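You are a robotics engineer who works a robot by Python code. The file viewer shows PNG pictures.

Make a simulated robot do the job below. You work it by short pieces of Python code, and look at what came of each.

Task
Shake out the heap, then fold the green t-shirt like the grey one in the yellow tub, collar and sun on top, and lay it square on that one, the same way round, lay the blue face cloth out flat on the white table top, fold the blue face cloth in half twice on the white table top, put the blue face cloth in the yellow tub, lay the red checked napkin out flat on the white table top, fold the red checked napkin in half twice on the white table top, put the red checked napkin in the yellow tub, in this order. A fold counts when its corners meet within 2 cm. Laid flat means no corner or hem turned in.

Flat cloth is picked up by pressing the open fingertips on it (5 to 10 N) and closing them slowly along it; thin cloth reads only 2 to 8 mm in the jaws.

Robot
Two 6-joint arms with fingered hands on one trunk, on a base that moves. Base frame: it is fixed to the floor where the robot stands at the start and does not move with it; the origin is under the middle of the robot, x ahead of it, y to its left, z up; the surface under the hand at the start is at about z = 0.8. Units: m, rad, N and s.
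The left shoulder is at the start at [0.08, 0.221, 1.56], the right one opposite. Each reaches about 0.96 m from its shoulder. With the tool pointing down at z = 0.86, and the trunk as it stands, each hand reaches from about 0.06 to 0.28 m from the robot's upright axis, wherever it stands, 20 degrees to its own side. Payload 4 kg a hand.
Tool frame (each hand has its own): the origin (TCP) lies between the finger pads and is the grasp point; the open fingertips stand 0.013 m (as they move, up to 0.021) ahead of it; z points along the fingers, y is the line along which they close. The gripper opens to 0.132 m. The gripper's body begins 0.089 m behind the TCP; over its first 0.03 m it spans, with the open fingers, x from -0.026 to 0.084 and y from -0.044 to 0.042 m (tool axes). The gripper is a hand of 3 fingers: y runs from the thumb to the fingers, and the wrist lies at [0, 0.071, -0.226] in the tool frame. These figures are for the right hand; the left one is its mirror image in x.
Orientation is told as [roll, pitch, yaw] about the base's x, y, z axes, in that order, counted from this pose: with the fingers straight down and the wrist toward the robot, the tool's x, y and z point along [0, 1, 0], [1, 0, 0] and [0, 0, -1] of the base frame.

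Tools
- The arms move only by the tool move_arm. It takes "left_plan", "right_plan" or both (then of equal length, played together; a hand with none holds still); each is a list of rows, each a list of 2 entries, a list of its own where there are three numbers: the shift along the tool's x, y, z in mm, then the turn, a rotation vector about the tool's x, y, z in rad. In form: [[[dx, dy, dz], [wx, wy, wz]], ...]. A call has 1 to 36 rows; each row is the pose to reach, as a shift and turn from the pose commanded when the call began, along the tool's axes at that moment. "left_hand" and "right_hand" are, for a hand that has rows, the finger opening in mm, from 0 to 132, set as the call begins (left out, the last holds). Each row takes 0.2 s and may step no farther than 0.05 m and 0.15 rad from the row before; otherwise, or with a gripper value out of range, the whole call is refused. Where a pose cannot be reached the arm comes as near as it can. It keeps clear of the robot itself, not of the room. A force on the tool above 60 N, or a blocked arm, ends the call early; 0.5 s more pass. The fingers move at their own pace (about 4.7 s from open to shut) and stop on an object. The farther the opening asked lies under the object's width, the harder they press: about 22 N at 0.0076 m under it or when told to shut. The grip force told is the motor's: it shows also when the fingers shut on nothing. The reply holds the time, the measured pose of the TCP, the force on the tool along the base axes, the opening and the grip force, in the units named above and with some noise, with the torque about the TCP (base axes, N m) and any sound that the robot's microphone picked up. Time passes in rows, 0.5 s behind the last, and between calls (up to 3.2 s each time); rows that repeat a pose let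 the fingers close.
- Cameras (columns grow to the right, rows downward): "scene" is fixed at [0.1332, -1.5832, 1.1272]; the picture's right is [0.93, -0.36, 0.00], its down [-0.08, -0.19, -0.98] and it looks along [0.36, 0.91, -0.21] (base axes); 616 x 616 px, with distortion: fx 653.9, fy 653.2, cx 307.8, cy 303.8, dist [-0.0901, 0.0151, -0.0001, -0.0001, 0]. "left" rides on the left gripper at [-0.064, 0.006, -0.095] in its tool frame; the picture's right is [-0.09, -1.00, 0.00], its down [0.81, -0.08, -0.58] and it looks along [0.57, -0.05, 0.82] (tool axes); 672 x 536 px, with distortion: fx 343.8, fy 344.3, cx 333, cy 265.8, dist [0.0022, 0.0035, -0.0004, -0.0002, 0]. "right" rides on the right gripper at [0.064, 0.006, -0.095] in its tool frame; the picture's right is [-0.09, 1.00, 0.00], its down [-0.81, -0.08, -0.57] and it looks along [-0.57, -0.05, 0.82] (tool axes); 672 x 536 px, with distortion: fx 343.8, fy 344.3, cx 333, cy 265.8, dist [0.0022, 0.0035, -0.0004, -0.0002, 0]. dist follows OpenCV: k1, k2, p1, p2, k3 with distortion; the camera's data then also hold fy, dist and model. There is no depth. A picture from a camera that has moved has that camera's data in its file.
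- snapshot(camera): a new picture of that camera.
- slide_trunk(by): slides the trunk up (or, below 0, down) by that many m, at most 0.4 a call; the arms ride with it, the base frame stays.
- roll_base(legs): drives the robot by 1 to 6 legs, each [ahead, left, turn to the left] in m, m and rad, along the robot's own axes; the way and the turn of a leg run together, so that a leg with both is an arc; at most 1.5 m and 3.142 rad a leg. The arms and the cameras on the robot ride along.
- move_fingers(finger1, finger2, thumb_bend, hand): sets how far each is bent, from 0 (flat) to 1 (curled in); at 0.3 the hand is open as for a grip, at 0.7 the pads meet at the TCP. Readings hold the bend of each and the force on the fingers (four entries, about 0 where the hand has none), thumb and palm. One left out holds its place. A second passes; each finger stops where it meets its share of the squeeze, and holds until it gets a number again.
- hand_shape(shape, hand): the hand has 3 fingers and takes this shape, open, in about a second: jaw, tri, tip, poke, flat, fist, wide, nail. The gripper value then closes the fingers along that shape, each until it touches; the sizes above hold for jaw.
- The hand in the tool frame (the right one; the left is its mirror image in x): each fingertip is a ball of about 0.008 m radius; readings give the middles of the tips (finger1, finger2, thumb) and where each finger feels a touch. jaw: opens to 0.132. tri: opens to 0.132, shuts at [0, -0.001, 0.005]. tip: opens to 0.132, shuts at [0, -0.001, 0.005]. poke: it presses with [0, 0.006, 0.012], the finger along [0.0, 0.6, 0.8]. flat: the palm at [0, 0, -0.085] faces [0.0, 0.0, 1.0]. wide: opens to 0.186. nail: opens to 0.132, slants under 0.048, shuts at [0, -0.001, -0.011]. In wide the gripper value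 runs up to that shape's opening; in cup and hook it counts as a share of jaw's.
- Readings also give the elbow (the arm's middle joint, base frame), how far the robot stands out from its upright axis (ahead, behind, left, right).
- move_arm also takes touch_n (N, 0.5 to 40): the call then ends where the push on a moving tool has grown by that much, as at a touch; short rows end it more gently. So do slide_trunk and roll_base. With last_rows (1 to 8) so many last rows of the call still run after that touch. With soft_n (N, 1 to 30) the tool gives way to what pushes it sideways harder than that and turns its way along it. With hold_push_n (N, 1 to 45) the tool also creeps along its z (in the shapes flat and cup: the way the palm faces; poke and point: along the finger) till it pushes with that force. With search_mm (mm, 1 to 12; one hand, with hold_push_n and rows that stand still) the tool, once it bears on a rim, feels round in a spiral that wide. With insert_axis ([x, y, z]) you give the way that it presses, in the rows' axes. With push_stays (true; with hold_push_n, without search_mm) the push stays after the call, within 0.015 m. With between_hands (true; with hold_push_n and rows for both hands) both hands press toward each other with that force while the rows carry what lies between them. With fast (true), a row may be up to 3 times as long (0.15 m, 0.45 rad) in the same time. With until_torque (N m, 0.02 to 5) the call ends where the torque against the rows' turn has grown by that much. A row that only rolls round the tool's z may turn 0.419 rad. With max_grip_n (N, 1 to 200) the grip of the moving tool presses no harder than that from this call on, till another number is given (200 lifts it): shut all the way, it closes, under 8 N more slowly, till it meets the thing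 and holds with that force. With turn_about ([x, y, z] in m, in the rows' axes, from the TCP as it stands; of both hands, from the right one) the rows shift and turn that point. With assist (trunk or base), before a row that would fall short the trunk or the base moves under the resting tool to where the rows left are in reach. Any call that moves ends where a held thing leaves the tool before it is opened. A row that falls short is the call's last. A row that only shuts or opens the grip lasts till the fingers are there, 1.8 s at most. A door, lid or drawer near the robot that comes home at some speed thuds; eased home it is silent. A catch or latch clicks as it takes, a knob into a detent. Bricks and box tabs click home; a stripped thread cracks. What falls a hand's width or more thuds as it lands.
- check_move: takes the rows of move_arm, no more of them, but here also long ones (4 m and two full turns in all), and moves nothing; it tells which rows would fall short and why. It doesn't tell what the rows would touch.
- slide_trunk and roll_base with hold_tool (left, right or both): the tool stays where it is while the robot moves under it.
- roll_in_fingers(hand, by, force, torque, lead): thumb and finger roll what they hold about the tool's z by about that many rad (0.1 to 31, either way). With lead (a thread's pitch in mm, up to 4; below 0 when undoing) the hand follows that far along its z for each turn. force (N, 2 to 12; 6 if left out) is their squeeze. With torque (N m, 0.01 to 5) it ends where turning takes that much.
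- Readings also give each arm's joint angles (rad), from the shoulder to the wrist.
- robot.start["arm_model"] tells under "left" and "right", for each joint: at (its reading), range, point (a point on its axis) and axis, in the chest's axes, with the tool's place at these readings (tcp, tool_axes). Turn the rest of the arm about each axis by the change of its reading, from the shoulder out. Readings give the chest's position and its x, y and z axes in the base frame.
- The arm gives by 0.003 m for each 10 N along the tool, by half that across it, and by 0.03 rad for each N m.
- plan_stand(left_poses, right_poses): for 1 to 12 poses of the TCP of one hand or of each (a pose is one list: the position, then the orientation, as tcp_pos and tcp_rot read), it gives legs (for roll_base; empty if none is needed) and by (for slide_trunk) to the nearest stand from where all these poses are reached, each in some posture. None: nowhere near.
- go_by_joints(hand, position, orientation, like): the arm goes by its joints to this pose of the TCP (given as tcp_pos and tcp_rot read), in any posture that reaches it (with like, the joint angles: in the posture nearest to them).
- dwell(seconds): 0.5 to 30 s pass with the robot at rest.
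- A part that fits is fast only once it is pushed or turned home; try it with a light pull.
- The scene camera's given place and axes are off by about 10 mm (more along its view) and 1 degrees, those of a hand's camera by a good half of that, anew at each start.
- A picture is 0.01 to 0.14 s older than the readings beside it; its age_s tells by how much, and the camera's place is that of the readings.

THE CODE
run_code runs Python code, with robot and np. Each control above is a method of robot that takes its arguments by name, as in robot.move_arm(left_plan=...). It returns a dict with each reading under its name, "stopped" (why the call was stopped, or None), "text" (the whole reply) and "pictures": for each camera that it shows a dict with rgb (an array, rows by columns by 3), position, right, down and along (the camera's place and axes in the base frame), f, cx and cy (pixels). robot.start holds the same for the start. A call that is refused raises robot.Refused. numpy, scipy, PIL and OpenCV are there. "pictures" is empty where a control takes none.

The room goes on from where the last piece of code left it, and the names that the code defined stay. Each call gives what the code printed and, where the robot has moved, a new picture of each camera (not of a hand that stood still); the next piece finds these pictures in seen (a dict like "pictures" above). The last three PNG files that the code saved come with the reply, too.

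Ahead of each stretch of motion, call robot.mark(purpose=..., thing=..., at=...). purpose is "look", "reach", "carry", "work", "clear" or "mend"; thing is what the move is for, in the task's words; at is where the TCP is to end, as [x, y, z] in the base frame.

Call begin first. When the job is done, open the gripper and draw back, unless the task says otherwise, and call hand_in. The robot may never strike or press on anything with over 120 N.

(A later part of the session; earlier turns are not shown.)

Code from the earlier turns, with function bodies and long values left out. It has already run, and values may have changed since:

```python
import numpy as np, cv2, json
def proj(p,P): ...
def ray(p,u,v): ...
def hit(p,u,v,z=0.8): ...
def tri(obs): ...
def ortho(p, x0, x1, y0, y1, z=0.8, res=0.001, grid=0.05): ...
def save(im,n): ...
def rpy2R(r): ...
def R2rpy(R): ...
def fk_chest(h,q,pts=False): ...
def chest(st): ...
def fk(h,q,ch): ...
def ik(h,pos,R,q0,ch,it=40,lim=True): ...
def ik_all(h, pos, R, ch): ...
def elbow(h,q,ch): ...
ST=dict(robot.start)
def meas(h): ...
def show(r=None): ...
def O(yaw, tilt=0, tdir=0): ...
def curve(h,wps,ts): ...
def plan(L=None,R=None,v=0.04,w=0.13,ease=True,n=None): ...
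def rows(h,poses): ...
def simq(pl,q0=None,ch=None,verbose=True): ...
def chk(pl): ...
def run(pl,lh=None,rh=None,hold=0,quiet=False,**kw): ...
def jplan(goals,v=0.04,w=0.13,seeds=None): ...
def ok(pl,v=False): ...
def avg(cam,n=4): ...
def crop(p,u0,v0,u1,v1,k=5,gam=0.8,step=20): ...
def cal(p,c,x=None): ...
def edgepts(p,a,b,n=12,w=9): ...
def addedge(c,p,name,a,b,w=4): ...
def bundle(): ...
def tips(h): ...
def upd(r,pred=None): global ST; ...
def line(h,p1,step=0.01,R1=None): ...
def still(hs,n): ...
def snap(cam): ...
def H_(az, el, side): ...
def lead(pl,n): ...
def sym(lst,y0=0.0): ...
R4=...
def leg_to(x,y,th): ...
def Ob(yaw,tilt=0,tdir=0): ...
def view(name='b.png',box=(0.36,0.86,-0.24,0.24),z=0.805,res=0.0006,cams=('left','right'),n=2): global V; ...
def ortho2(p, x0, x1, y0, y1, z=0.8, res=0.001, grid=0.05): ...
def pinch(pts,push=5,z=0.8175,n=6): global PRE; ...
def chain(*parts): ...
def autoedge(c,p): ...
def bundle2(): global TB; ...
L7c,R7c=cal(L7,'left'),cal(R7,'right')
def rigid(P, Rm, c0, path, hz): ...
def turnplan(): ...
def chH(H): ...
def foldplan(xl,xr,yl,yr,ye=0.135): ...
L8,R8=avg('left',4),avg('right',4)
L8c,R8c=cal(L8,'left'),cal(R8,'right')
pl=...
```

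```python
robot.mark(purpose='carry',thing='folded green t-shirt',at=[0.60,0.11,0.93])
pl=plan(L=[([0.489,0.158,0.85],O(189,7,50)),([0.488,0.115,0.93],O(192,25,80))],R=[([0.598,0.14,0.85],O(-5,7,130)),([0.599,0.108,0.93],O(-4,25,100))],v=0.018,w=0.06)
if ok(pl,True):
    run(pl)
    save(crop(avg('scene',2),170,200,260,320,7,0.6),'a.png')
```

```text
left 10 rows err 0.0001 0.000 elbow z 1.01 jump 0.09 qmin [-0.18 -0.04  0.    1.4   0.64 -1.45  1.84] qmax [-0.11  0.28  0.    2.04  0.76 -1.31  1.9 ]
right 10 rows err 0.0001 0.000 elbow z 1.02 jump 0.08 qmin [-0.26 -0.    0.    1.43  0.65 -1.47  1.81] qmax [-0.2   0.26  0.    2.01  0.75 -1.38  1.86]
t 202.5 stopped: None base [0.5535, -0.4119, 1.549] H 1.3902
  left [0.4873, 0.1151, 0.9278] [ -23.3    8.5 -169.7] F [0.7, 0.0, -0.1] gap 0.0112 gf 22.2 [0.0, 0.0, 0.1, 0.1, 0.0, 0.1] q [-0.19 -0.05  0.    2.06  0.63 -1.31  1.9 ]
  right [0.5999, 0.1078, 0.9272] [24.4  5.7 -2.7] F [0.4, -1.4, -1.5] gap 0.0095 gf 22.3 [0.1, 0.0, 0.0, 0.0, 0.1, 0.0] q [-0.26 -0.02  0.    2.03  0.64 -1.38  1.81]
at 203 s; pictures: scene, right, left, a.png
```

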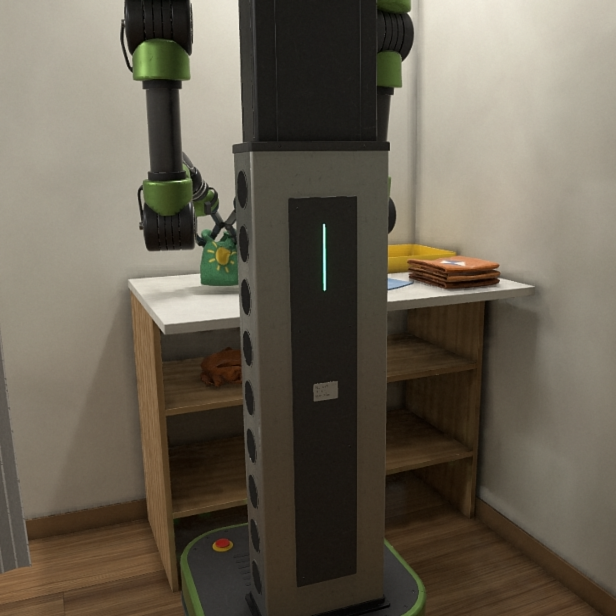

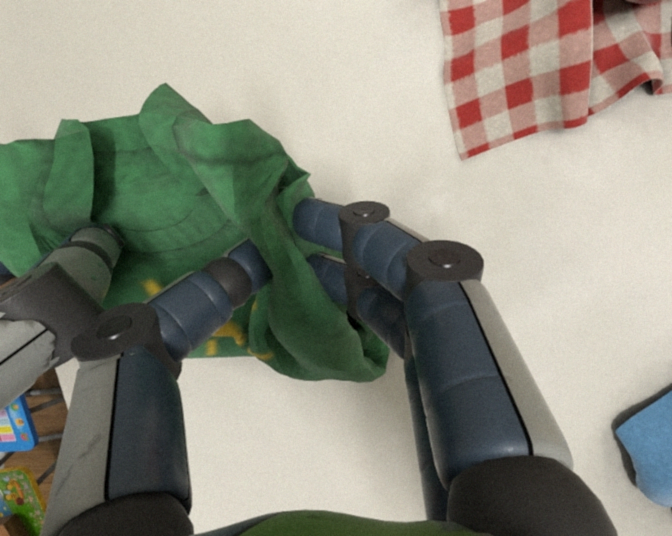

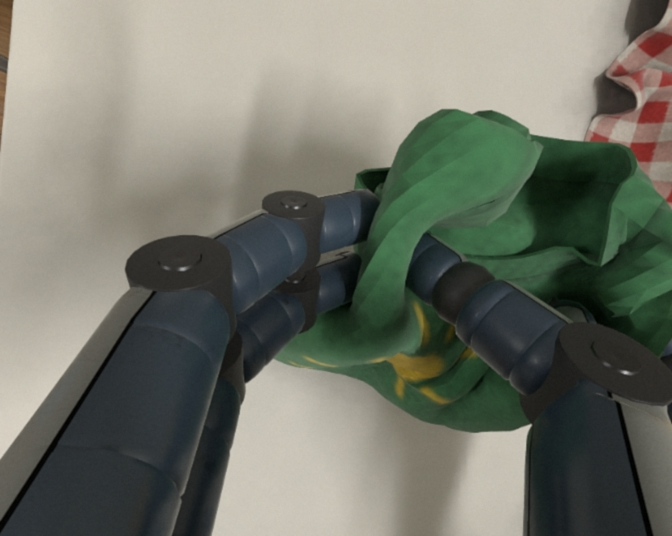

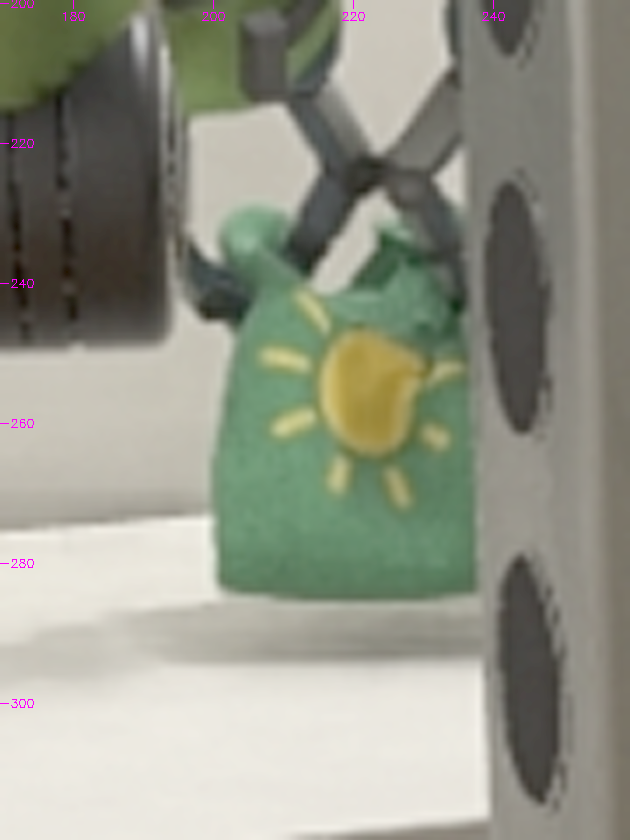

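```python
robot.mark(purpose='carry',thing='folded green t-shirt',at=[1.058,0.19,1.01])
pl=plan(L=[([0.515,0.13,0.98],O(192,25,80)),([0.57,0.15,1.01],O(192,25,80))],R=[([0.627,0.124,0.98],O(-4,25,100)),([0.682,0.145,1.01],O(-4,25,100))],v=0.025)
if ok(pl,True):
    run(pl,quiet=True)
    r=upd(robot.roll_base(legs=[leg_to(0.925,-0.375,np.degrees(ST['robot x, y, heading'][2]))]));show();print(r['text'].split('chest axes')[1])
    view(box=(0.84,1.2,0.06,0.42),res=0.0005,z=0.818)
```

```text
left 7 rows err 0.0001 0.000 elbow z 1.01 jump 0.05 qmin [-0.37 -0.03  0.    2.02  0.5  -1.41  1.91] qmax [-0.19  0.19  0.    2.08  0.62 -1.32  2.14]
right 7 rows err 0.0001 0.000 elbow z 1.02 jump 0.06 qmin [-0.25  0.01  0.    2.02  0.65 -1.68  1.81] qmax [-0.03  0.16  0.    2.09  0.77 -1.4   1.84]
t 207.3 stopped: None base [0.9195, -0.3775, 1.545] H 1.3902
  left [0.9425, 0.1856, 1.0095] [ -23.3    9.4 -170.4] F [0.5, 0.5, 0.0] gap 0.0081 gf 10.2 [0.0, 0.1, 0.1, 0.0, 0.0, 0.1] q [-0.37  0.18  0.    2.04  0.5  -1.4   2.14]
  right [1.0544, 0.18, 1.0103] [24.4  5.7 -2.9] F [1.3, -1.5, -0.9] gap 0.0095 gf 22.0 [0.0, 0.0, 0.0, 0.1, 0.0, 0.0] q [-0.03  0.14  0.    2.1   0.77 -1.68  1.81]
: [[0.0265, 0.9996, -0.002], [-0.9996, 0.0265, -0.0018], [-0.0017, 0.0021, 1.0]]
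at 208 s; pictures: scene, right, left, b.png
```

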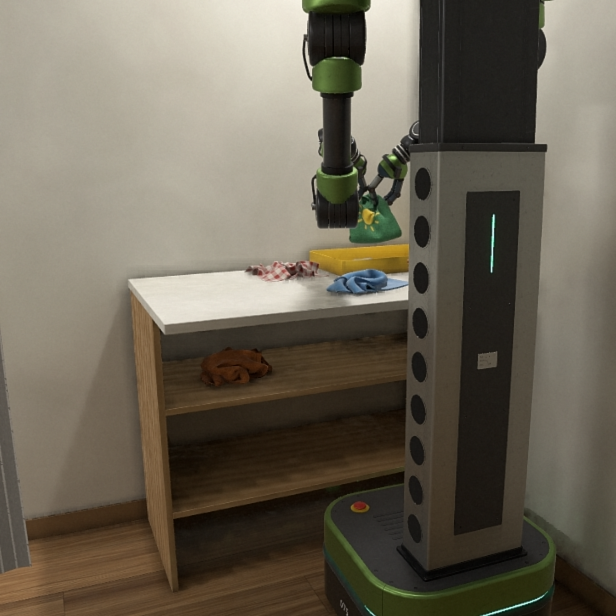

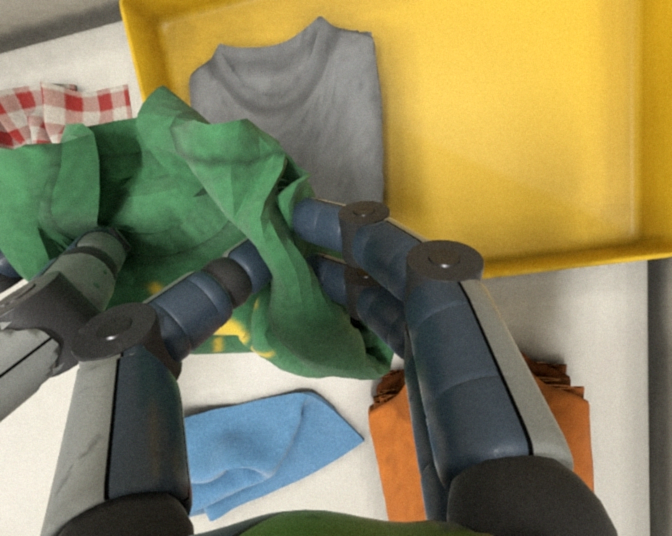

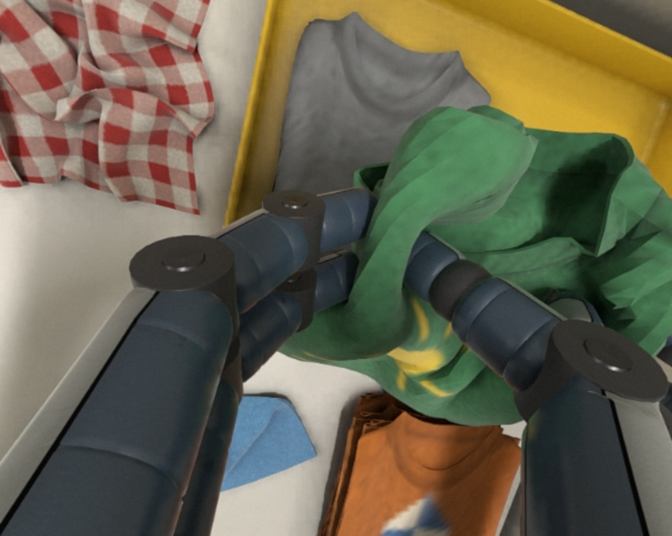

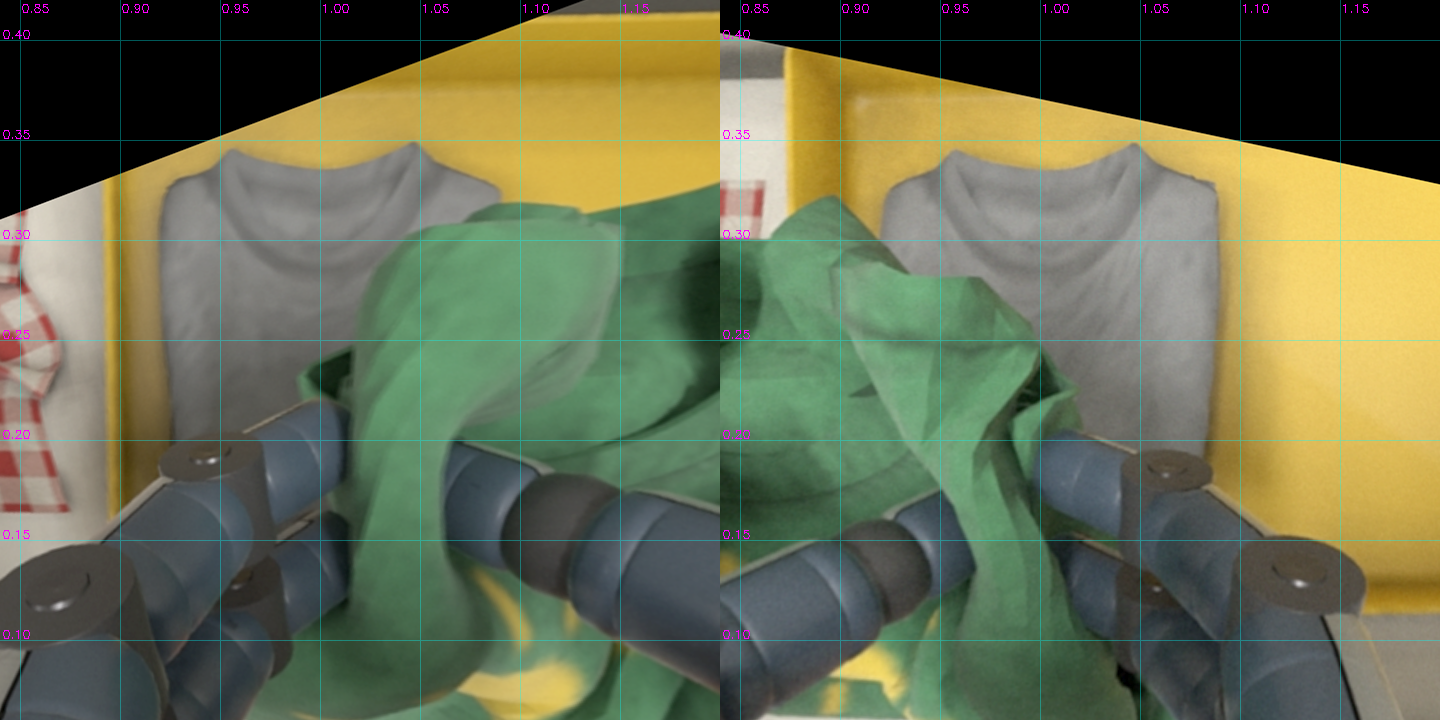

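```python
robot.mark(purpose='carry',thing='folded green t-shirt',at=[1.062,0.287,0.843])
W=[(0.222,0.978,21),(0.246,0.925,16),(0.274,0.88,12),(0.291,0.843,10)]
pl=plan(L=[([0.951,y+0.004,z],O(191,t,72)) for y,z,t in W],R=[([1.062,y-0.004,z],O(-3,t,108)) for y,z,t in W],v=0.018,w=0.06)
if ok(pl,True):
    run(pl)
    view(box=(0.84,1.2,0.06,0.42),res=0.0005,z=0.84)
    save(crop(avg('scene',2),300,200,420,290,8,0.6),'a.png')
```

```text
left 13 rows err 0.0002 0.000 elbow z 1.03 jump 0.10 qmin [-0.36  0.2   0.    1.08  0.51 -1.39  1.87] qmax [-0.28  0.53  0.    1.99  0.67 -1.15  2.13]
right 13 rows err 0.0002 0.000 elbow z 1.03 jump 0.09 qmin [-0.03  0.17  0.    1.15  0.76 -1.68  1.54] qmax [ 0.    0.48  0.    2.05  0.82 -1.46  1.8 ]
t 210.9 stopped: None base [0.9197, -0.3775, 1.545] H 1.3903
  left [0.9529, 0.2949, 0.845] [  -9.     4.9 -169.5] F [-0.2, -0.5, 3.4] gap 0.0081 gf 16.3 [0.0, 0.1, 0.0, 0.0, 0.0, 0.1] q [-0.28  0.51  0.    1.12  0.66 -1.16  1.88]
  right [1.0646, 0.2867, 0.8443] [ 9.5  3.9 -2.9] F [0.1, -2.2, 4.0] gap 0.0095 gf 22.7 [0.0, 0.0, 0.0, 0.0, 0.0, 0.0] q [-0.02  0.47  0.    1.19  0.76 -1.47  1.55]
at 211 s; pictures: scene, right, left, b.png, a.png
```

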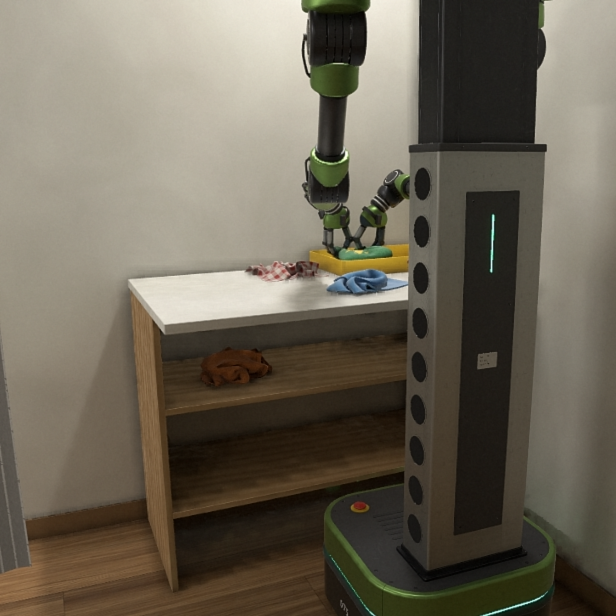

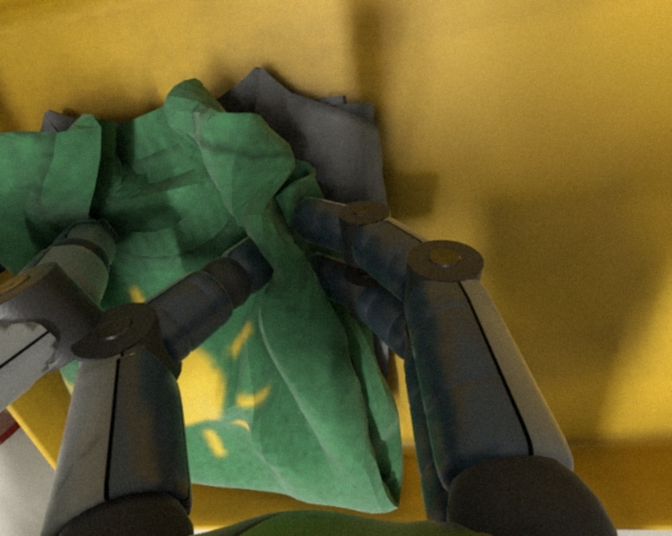

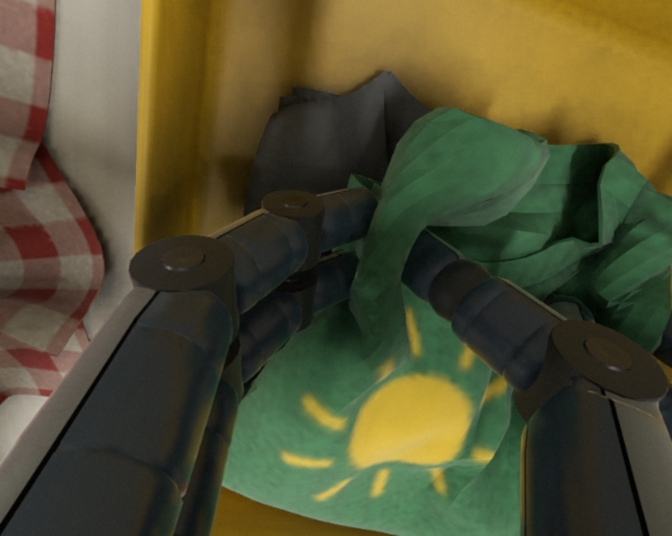

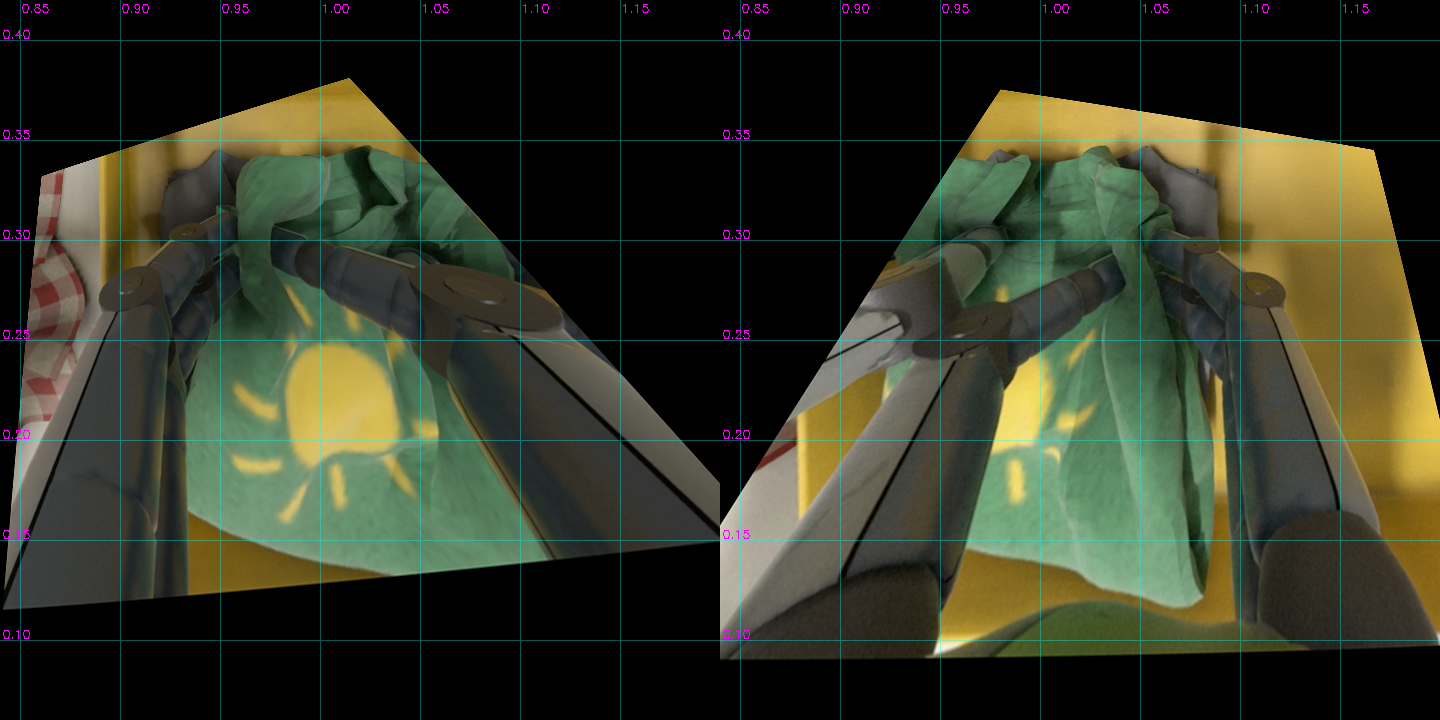

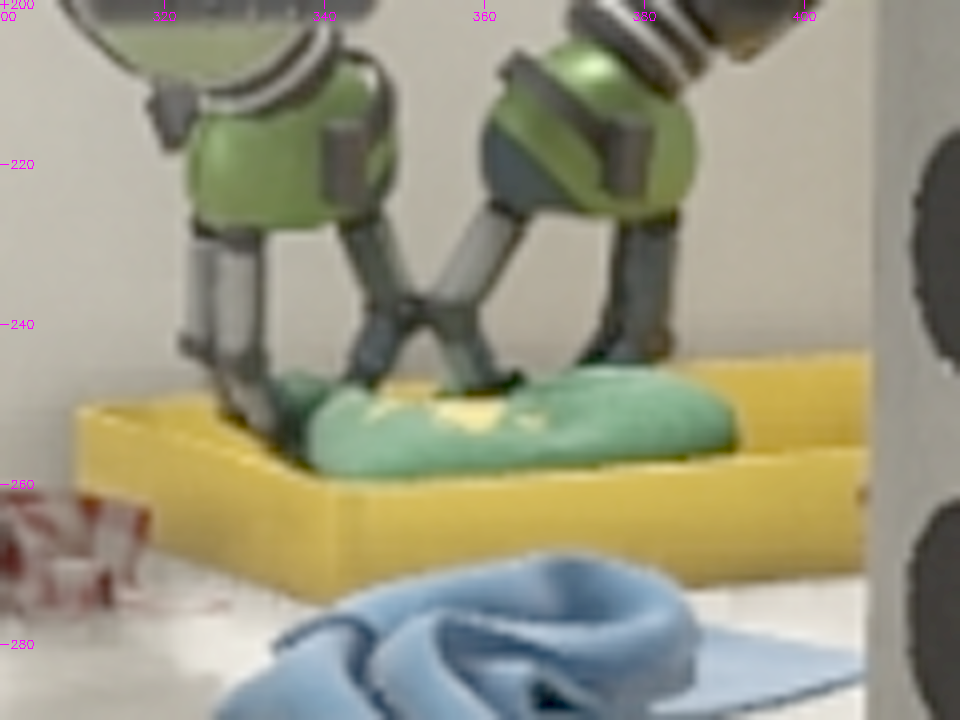

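```python
robot.mark(purpose='clear',thing='folded green t-shirt',at=[1.10,0.25,1.02])
pl=chain(lambda:plan(L=[([0.943,0.294,0.853],None)],R=[([1.075,0.287,0.85],None)],n=5,ease=False),
 lambda:plan(L=[([0.932,0.293,0.868],None),([0.915,0.29,0.885],None),([0.91,0.25,1.02],O(205,15,90))],R=[([1.095,0.287,0.86],None),([1.115,0.285,0.872],None),([1.10,0.25,1.02],O(-25,15,90))],v=0.02))
if ok(pl,True):
    run(pl,lh=30,rh=32)
    view(box=(0.86,1.16,0.09,0.39),res=0.0004,z=0.845)
    save(crop(avg('scene',2),300,200,420,290,8,0.6),'a.png')
```

```text
left 17 rows err 0.0001 0.000 elbow z 1.06 jump 0.09 qmin [-0.27  0.39  0.    1.1   0.44 -1.47  1.87] qmax [-0.21  0.52  0.    1.8   0.67 -1.16  2.34]
right 17 rows err 0.0001 0.000 elbow z 1.06 jump 0.09 qmin [-0.02  0.37  0.    1.16  0.64 -1.62  1.53] qmax [ 0.07  0.48  0.    1.84  0.77 -1.47  2.12]
t 215.8 stopped: None base [0.9197, -0.3775, 1.545] H 1.3902
  left [0.9093, 0.2507, 1.0182] [ -13.4    6.4 -155.7] F [0.8, -0.1, 0.0] gap 0.0301 gf 0.0 [0.1, 0.0, 0.0, 0.1, 0.0, 0.0] q [-0.28  0.38  0.    1.82  0.44 -1.48  2.35]
  right [1.0987, 0.2515, 1.0186] [ 13.4   5.9 -23.8] F [0.0, -1.3, -0.3] gap 0.0335 gf 0.0 [0.0, 0.0, 0.0, 0.1, 0.0, 0.0] q [ 0.01  0.37  0.    1.85  0.64 -1.64  2.12]
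at 216 s; pictures: scene, right, left, b.png, a.png
```

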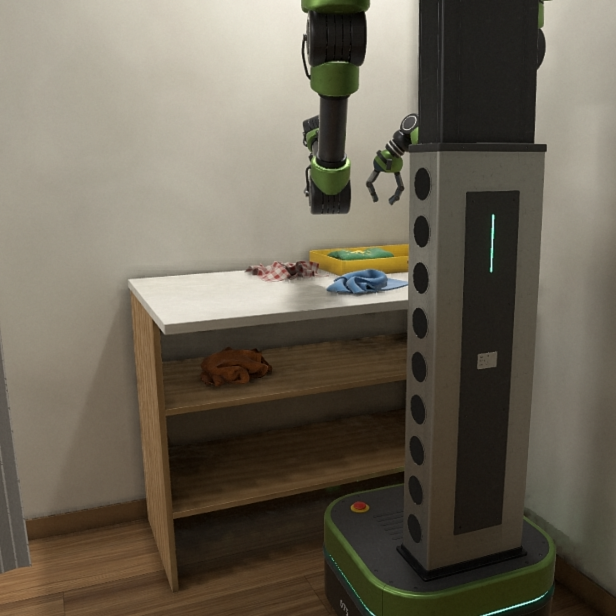

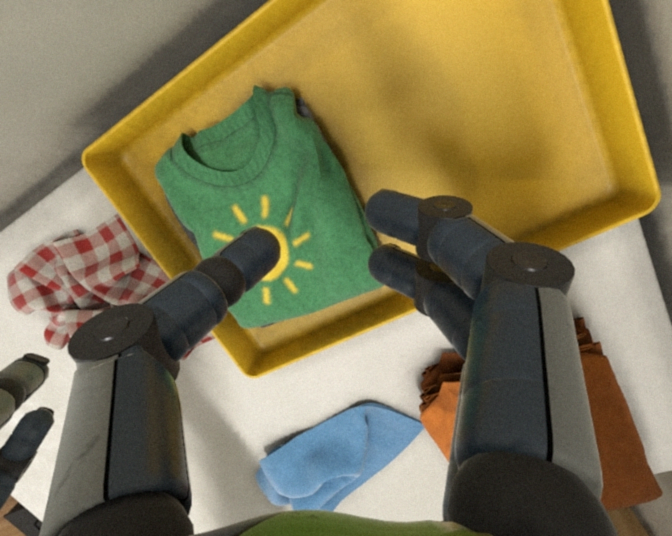

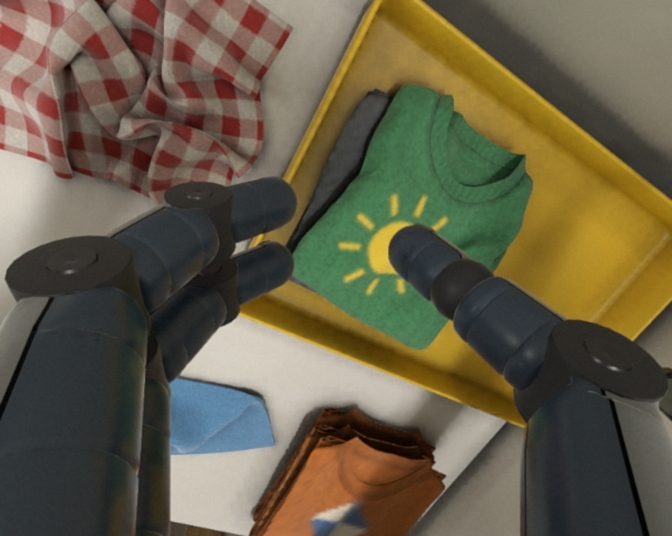

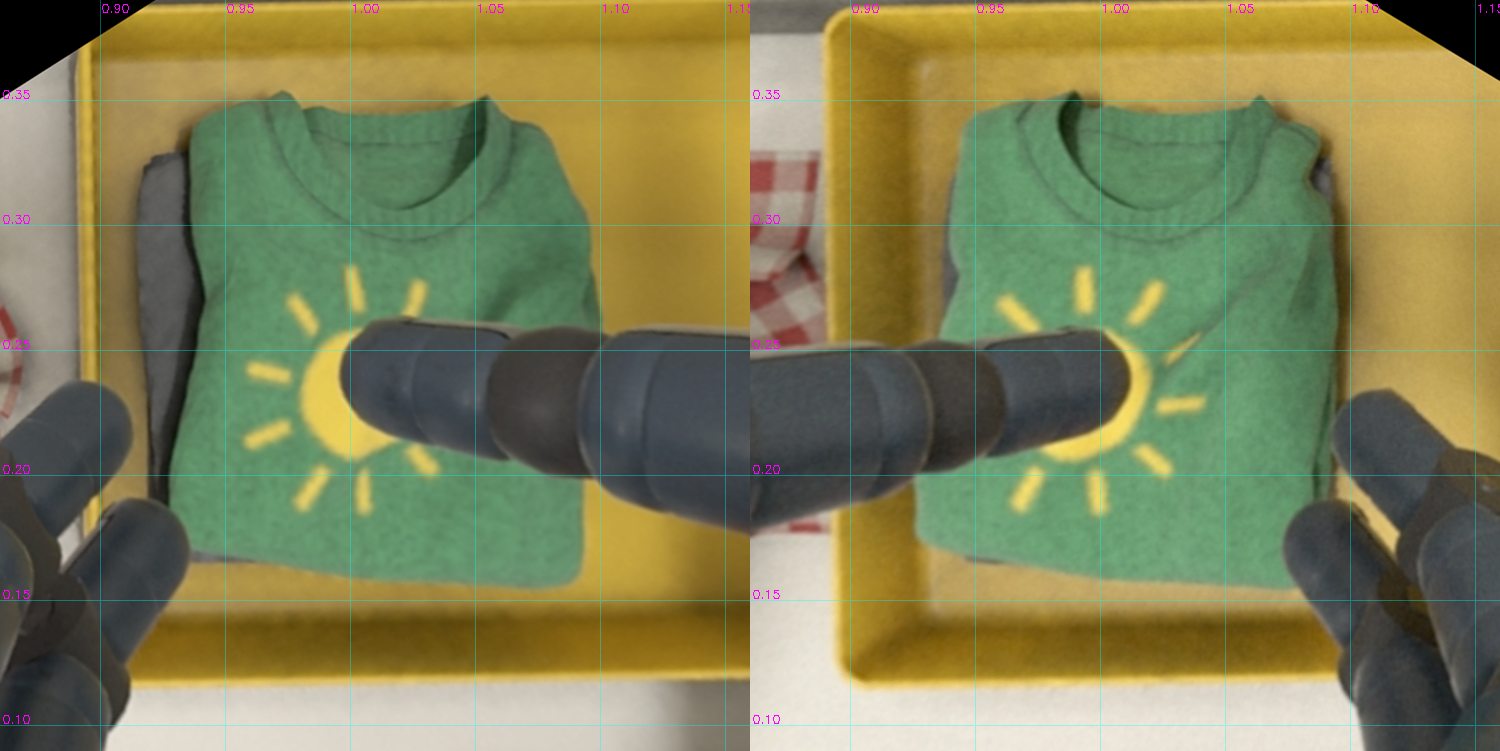

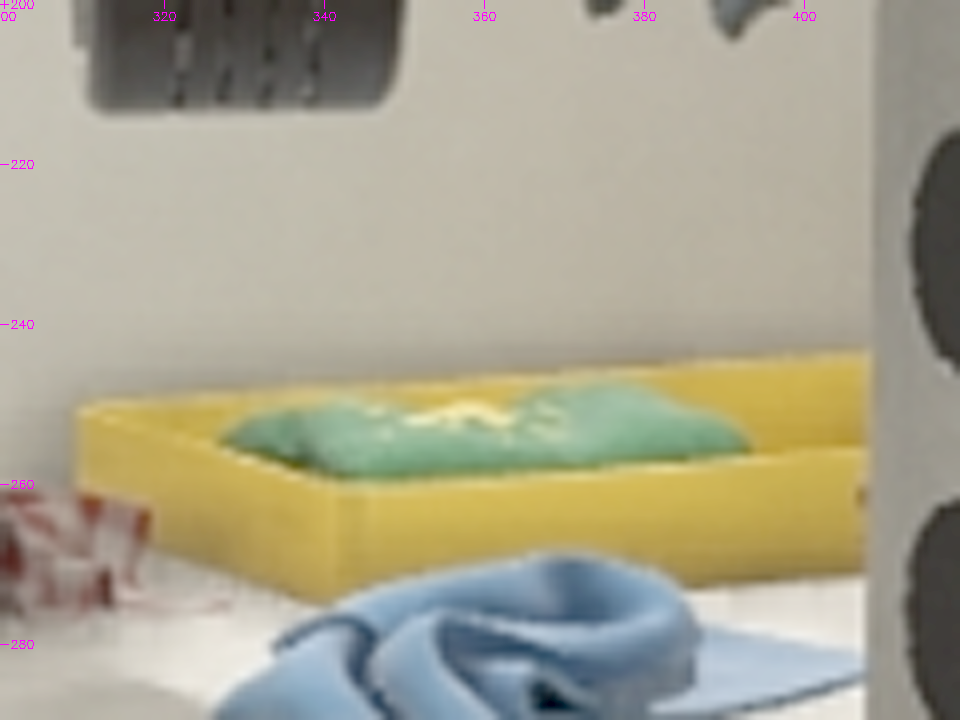

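```python
robot.mark(purpose='reach',thing='blue face cloth',at=[1.0,-0.03,0.97])
r=upd(robot.roll_base(legs=[leg_to(0.86,-0.555,90)]));show()
pl=plan(L=[([0.80,0.0,0.99],Ob(140))],R=[([1.0,-0.02,0.99],Ob(-140))],v=0.03)
if ok(pl,True):
    run(pl)
    view(box=(0.74,1.08,-0.19,0.06),res=0.0004,z=0.815,n=3)
```

```text
t 218.3 stopped: None base [0.864, -0.5564, 1.572] H 1.3902
  left [0.8339, 0.0705, 1.0181] [ -13.4    6.4 -154.2] F [0.9, 0.4, 0.6] gap 0.0301 gf 0.2 [0.0, 0.0, 0.0, 0.0, 0.0, 0.0] q [-0.28  0.39  0.    1.82  0.44 -1.48  2.35]
  right [1.0232, 0.0753, 1.0183] [ 13.4   5.9 -22.4] F [0.1, -1.2, -0.2] gap 0.0335 gf 0.1 [0.1, 0.0, 0.1, 0.0, 0.1, 0.1] q [ 0.01  0.37  0.    1.86  0.64 -1.64  2.12]
left 6 rows err 0.0001 0.000 elbow z 1.04 jump 0.10 qmin [-0.27  0.29  0.    1.82  0.28 -1.56  2.39] qmax [-0.26  0.38  0.    1.93  0.42 -1.47  2.8 ]
right 6 rows err 0.0001 0.001 elbow z 1.03 jump 0.13 qmin [-0.1   0.21  0.    1.86  0.37 -1.64  2.16] qmax [ 0.    0.36  0.    2.03  0.62 -1.62  2.68]
t 220.1 stopped: None base [0.864, -0.5564, 1.572] H 1.3902
  left [0.7997, -0.0002, 0.9897] [-1.000e-01 -1.000e-01 -1.301e+02] F [0.4, 0.7, 0.4] gap 0.0301 gf 0.1 [0.1, 0.0, 0.1, 0.0, 0.0, 0.1] q [-0.26  0.28  0.    1.94  0.27 -1.57  2.8 ]
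  right [0.9997, -0.02, 0.99] [  0.   0. -50.] F [-0.5, -0.6, 0.4] gap 0.0335 gf 0.2 [0.1, 0.1, 0.0, 0.0, 0.0, 0.1] q [-0.1   0.2   0.    2.05  0.37 -1.64  2.68]
at 220 s; pictures: scene, right, left, b.png
```

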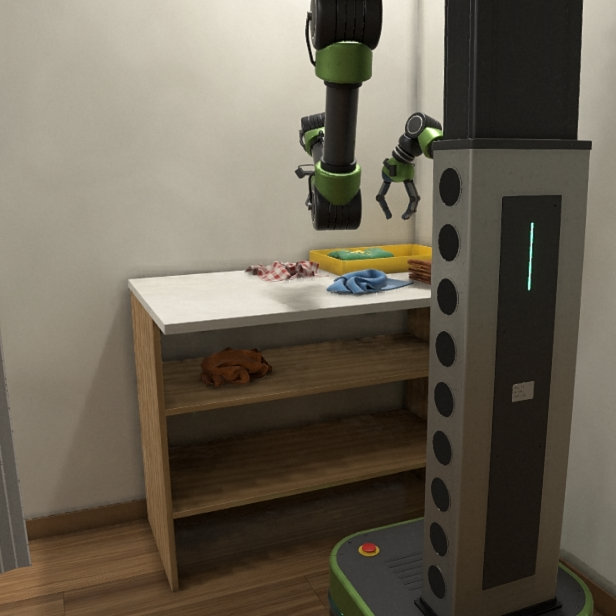

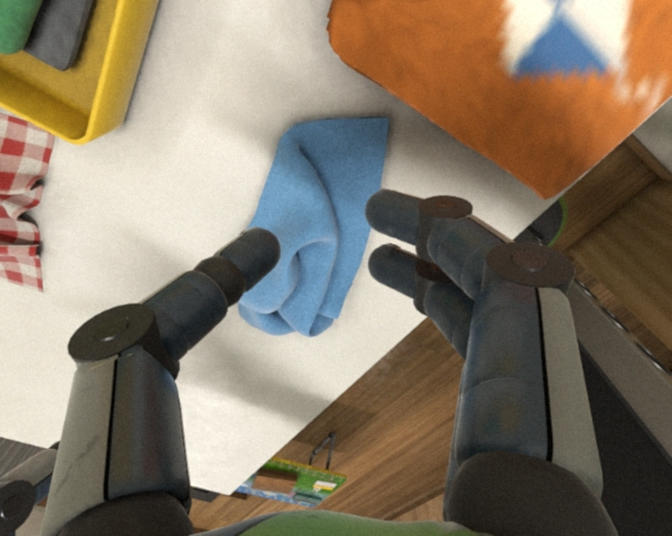

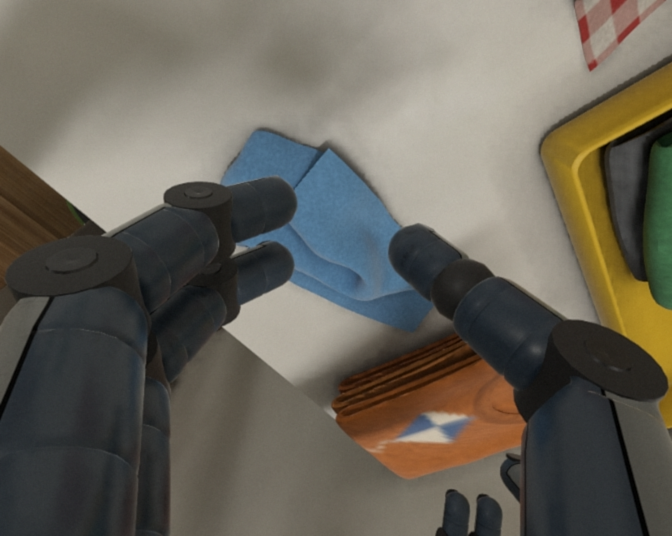

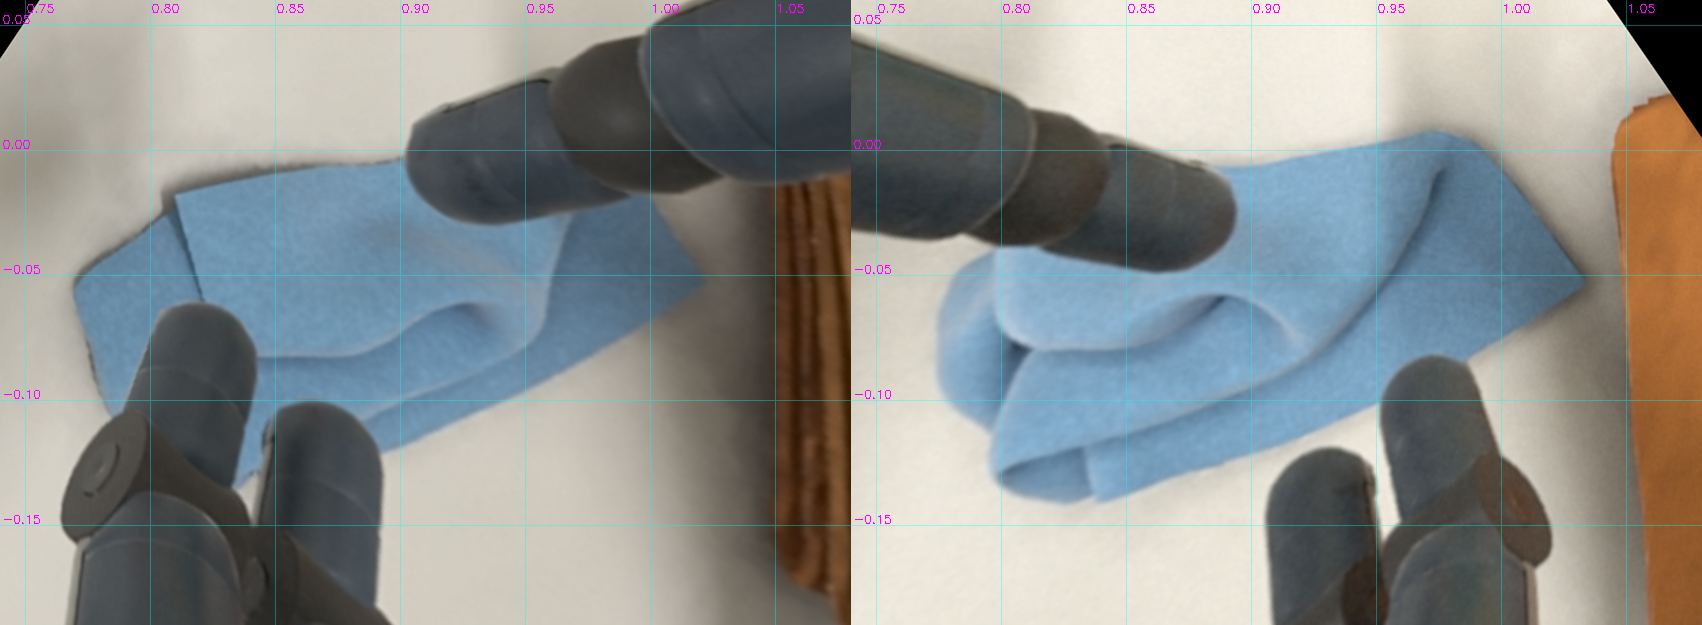

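```python
Lb,Rb=V['left'],V['right']
print('B',tri([(Lb,329,148),(R7c,416,76)]))
print('A',tri([(Lb,414,332),(Rb,389,117)]))
print('B2',tri([(Lb,329,148),(cal(R4,'right'),179,178)]))
save(crop(Lb,210,110,450,345,4,0.7),'a.png');save(crop(cal(R4,'right'),0,0,260,200,4,0.9),'b.png');save(crop(cal(avg('scene'),'scene'),320,260,420,300,10,0.9),'c.png')
```

```text
B (array([ 0.80825366, -0.01608022,  0.82347078]), [array([ 0. , -0.1]), array([-0.,  0.])])
A (array([ 1.03349304, -0.05515833,  0.805     ]), [array([-0.5,  0.3]), array([-0.7, -0.6])])
B2 (array([ 0.80995501, -0.01674114,  0.82030805]), [array([0.6, 1.1]), array([1. , 0.6])])
at 220 s; pictures: a.png, b.png, c.png
```

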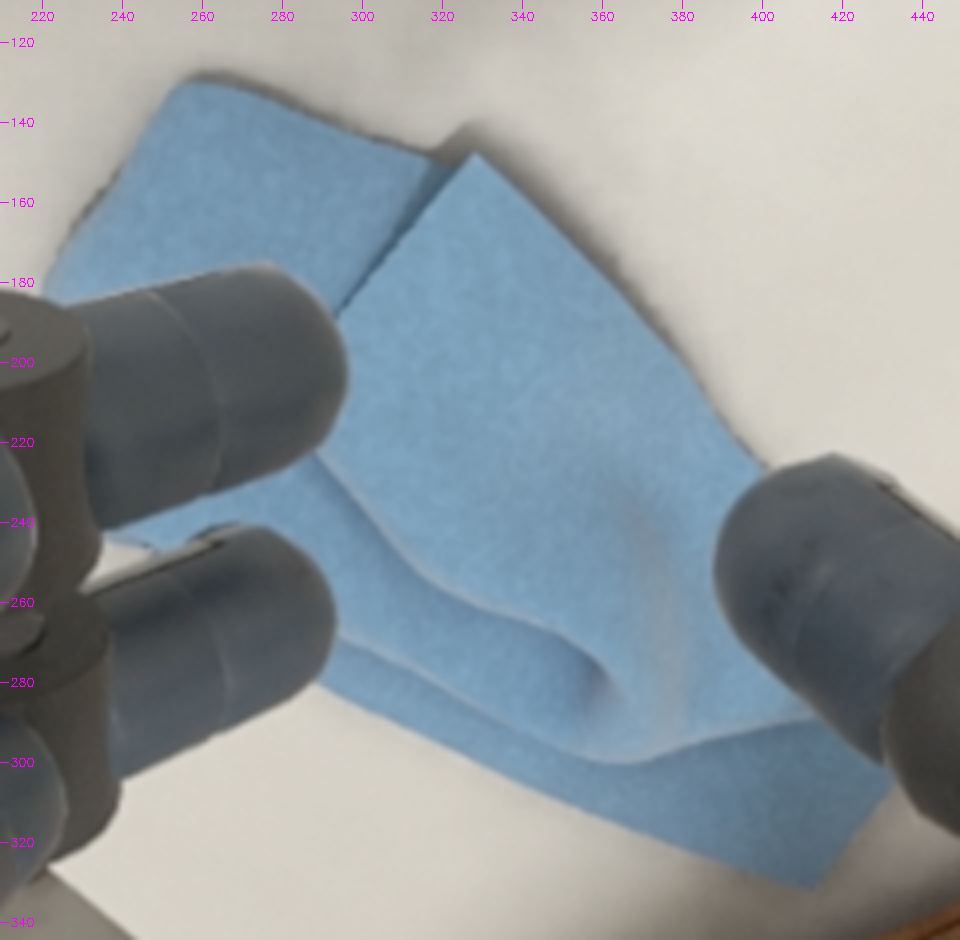

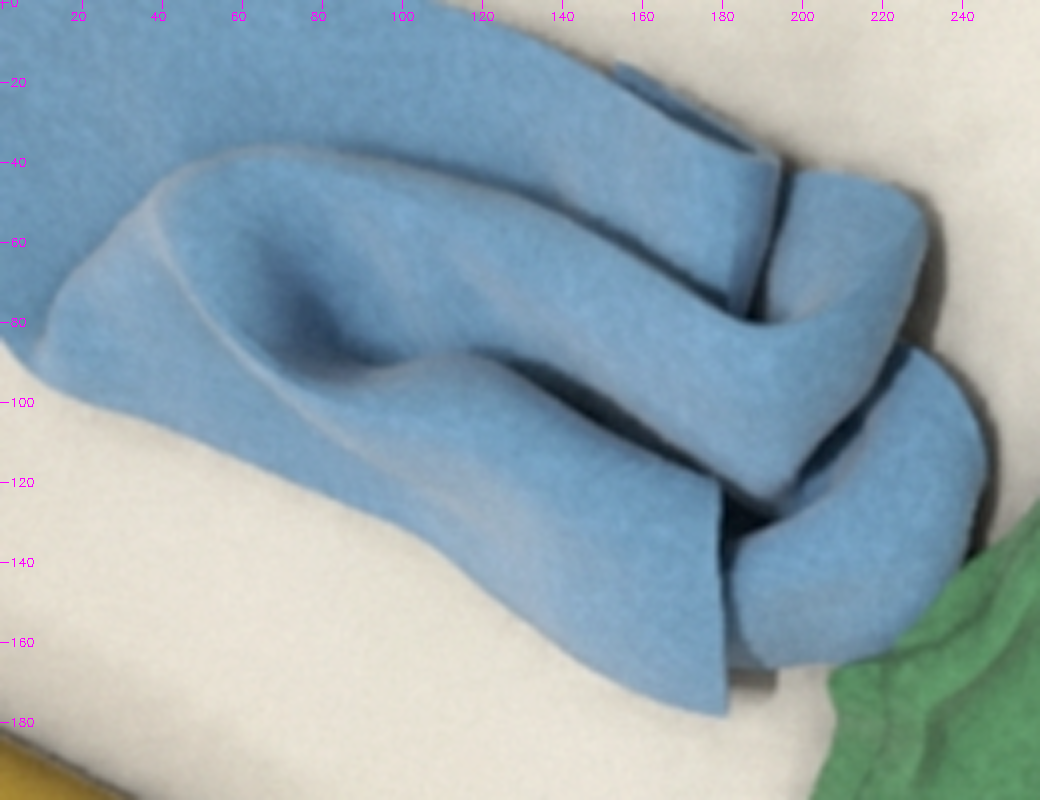

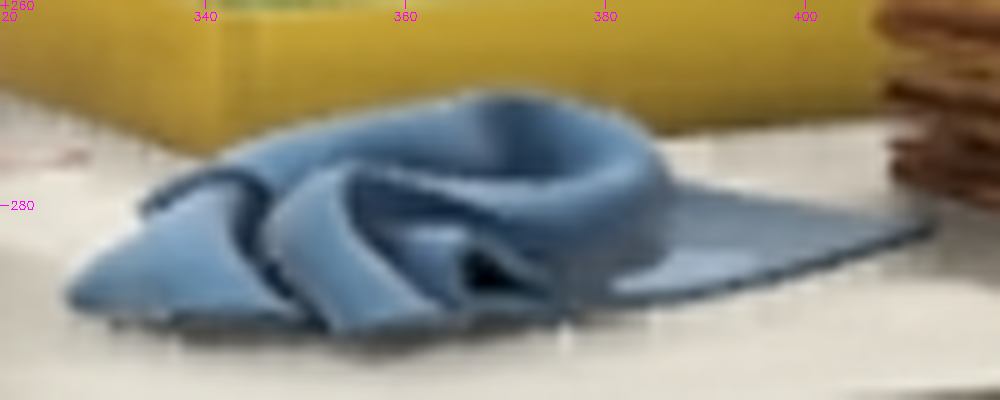

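```python
pl=plan(L=[([0.838,-0.008,0.90],O(234,22,240)),([0.838,-0.008,0.855],O(234,32,240))],R=[([1.0,-0.05,0.91],O(-62,8,20)),([1.004,-0.056,0.855],O(-65,8,20))],v=0.03,w=0.11)
if ok(pl,True):
    robot.mark(purpose='reach',thing='blue face cloth',at=[1.006,-0.056,0.816])
    run(pl,lh=24,rh=22)
    view(box=(0.76,1.08,-0.13,0.06),res=0.0004,z=0.812)
```

```text
left 8 rows err 0.0000 0.000 elbow z 1.04 jump 0.14 qmin [-0.39  0.3   0.    1.12  0.09 -1.58  2.81] qmax [-0.28  0.54  0.    1.89  0.25 -1.54  2.93]
right 8 rows err 0.0001 0.000 elbow z 1.01 jump 0.08 qmin [-0.22 -0.05  0.    1.92  0.03 -1.61  2.69] qmax [-0.11  0.19  0.    2.06  0.35 -1.18  2.88]
t 222.2 stopped: None base [0.864, -0.5564, 1.572] H 1.3902
  left [0.8381, -0.0081, 0.8556] [   3.7  -31.9 -127. ] F [0.2, -0.1, 0.7] gap 0.0247 gf 0.1 [0.0, 0.0, 0.0, 0.0, 0.0, 0.0] q [-0.4   0.53  0.    1.15  0.08 -1.55  2.94]
  right [1.0044, -0.0556, 0.8555] [  8.2  -0.8 -64.9] F [0.0, -1.5, 0.7] gap 0.022 gf 0.0 [0.1, 0.0, 0.1, 0.0, 0.0, 0.0] q [-0.23 -0.06  0.    1.94  0.03 -1.18  2.88]
at 222 s; pictures: scene, right, left, b.png
```

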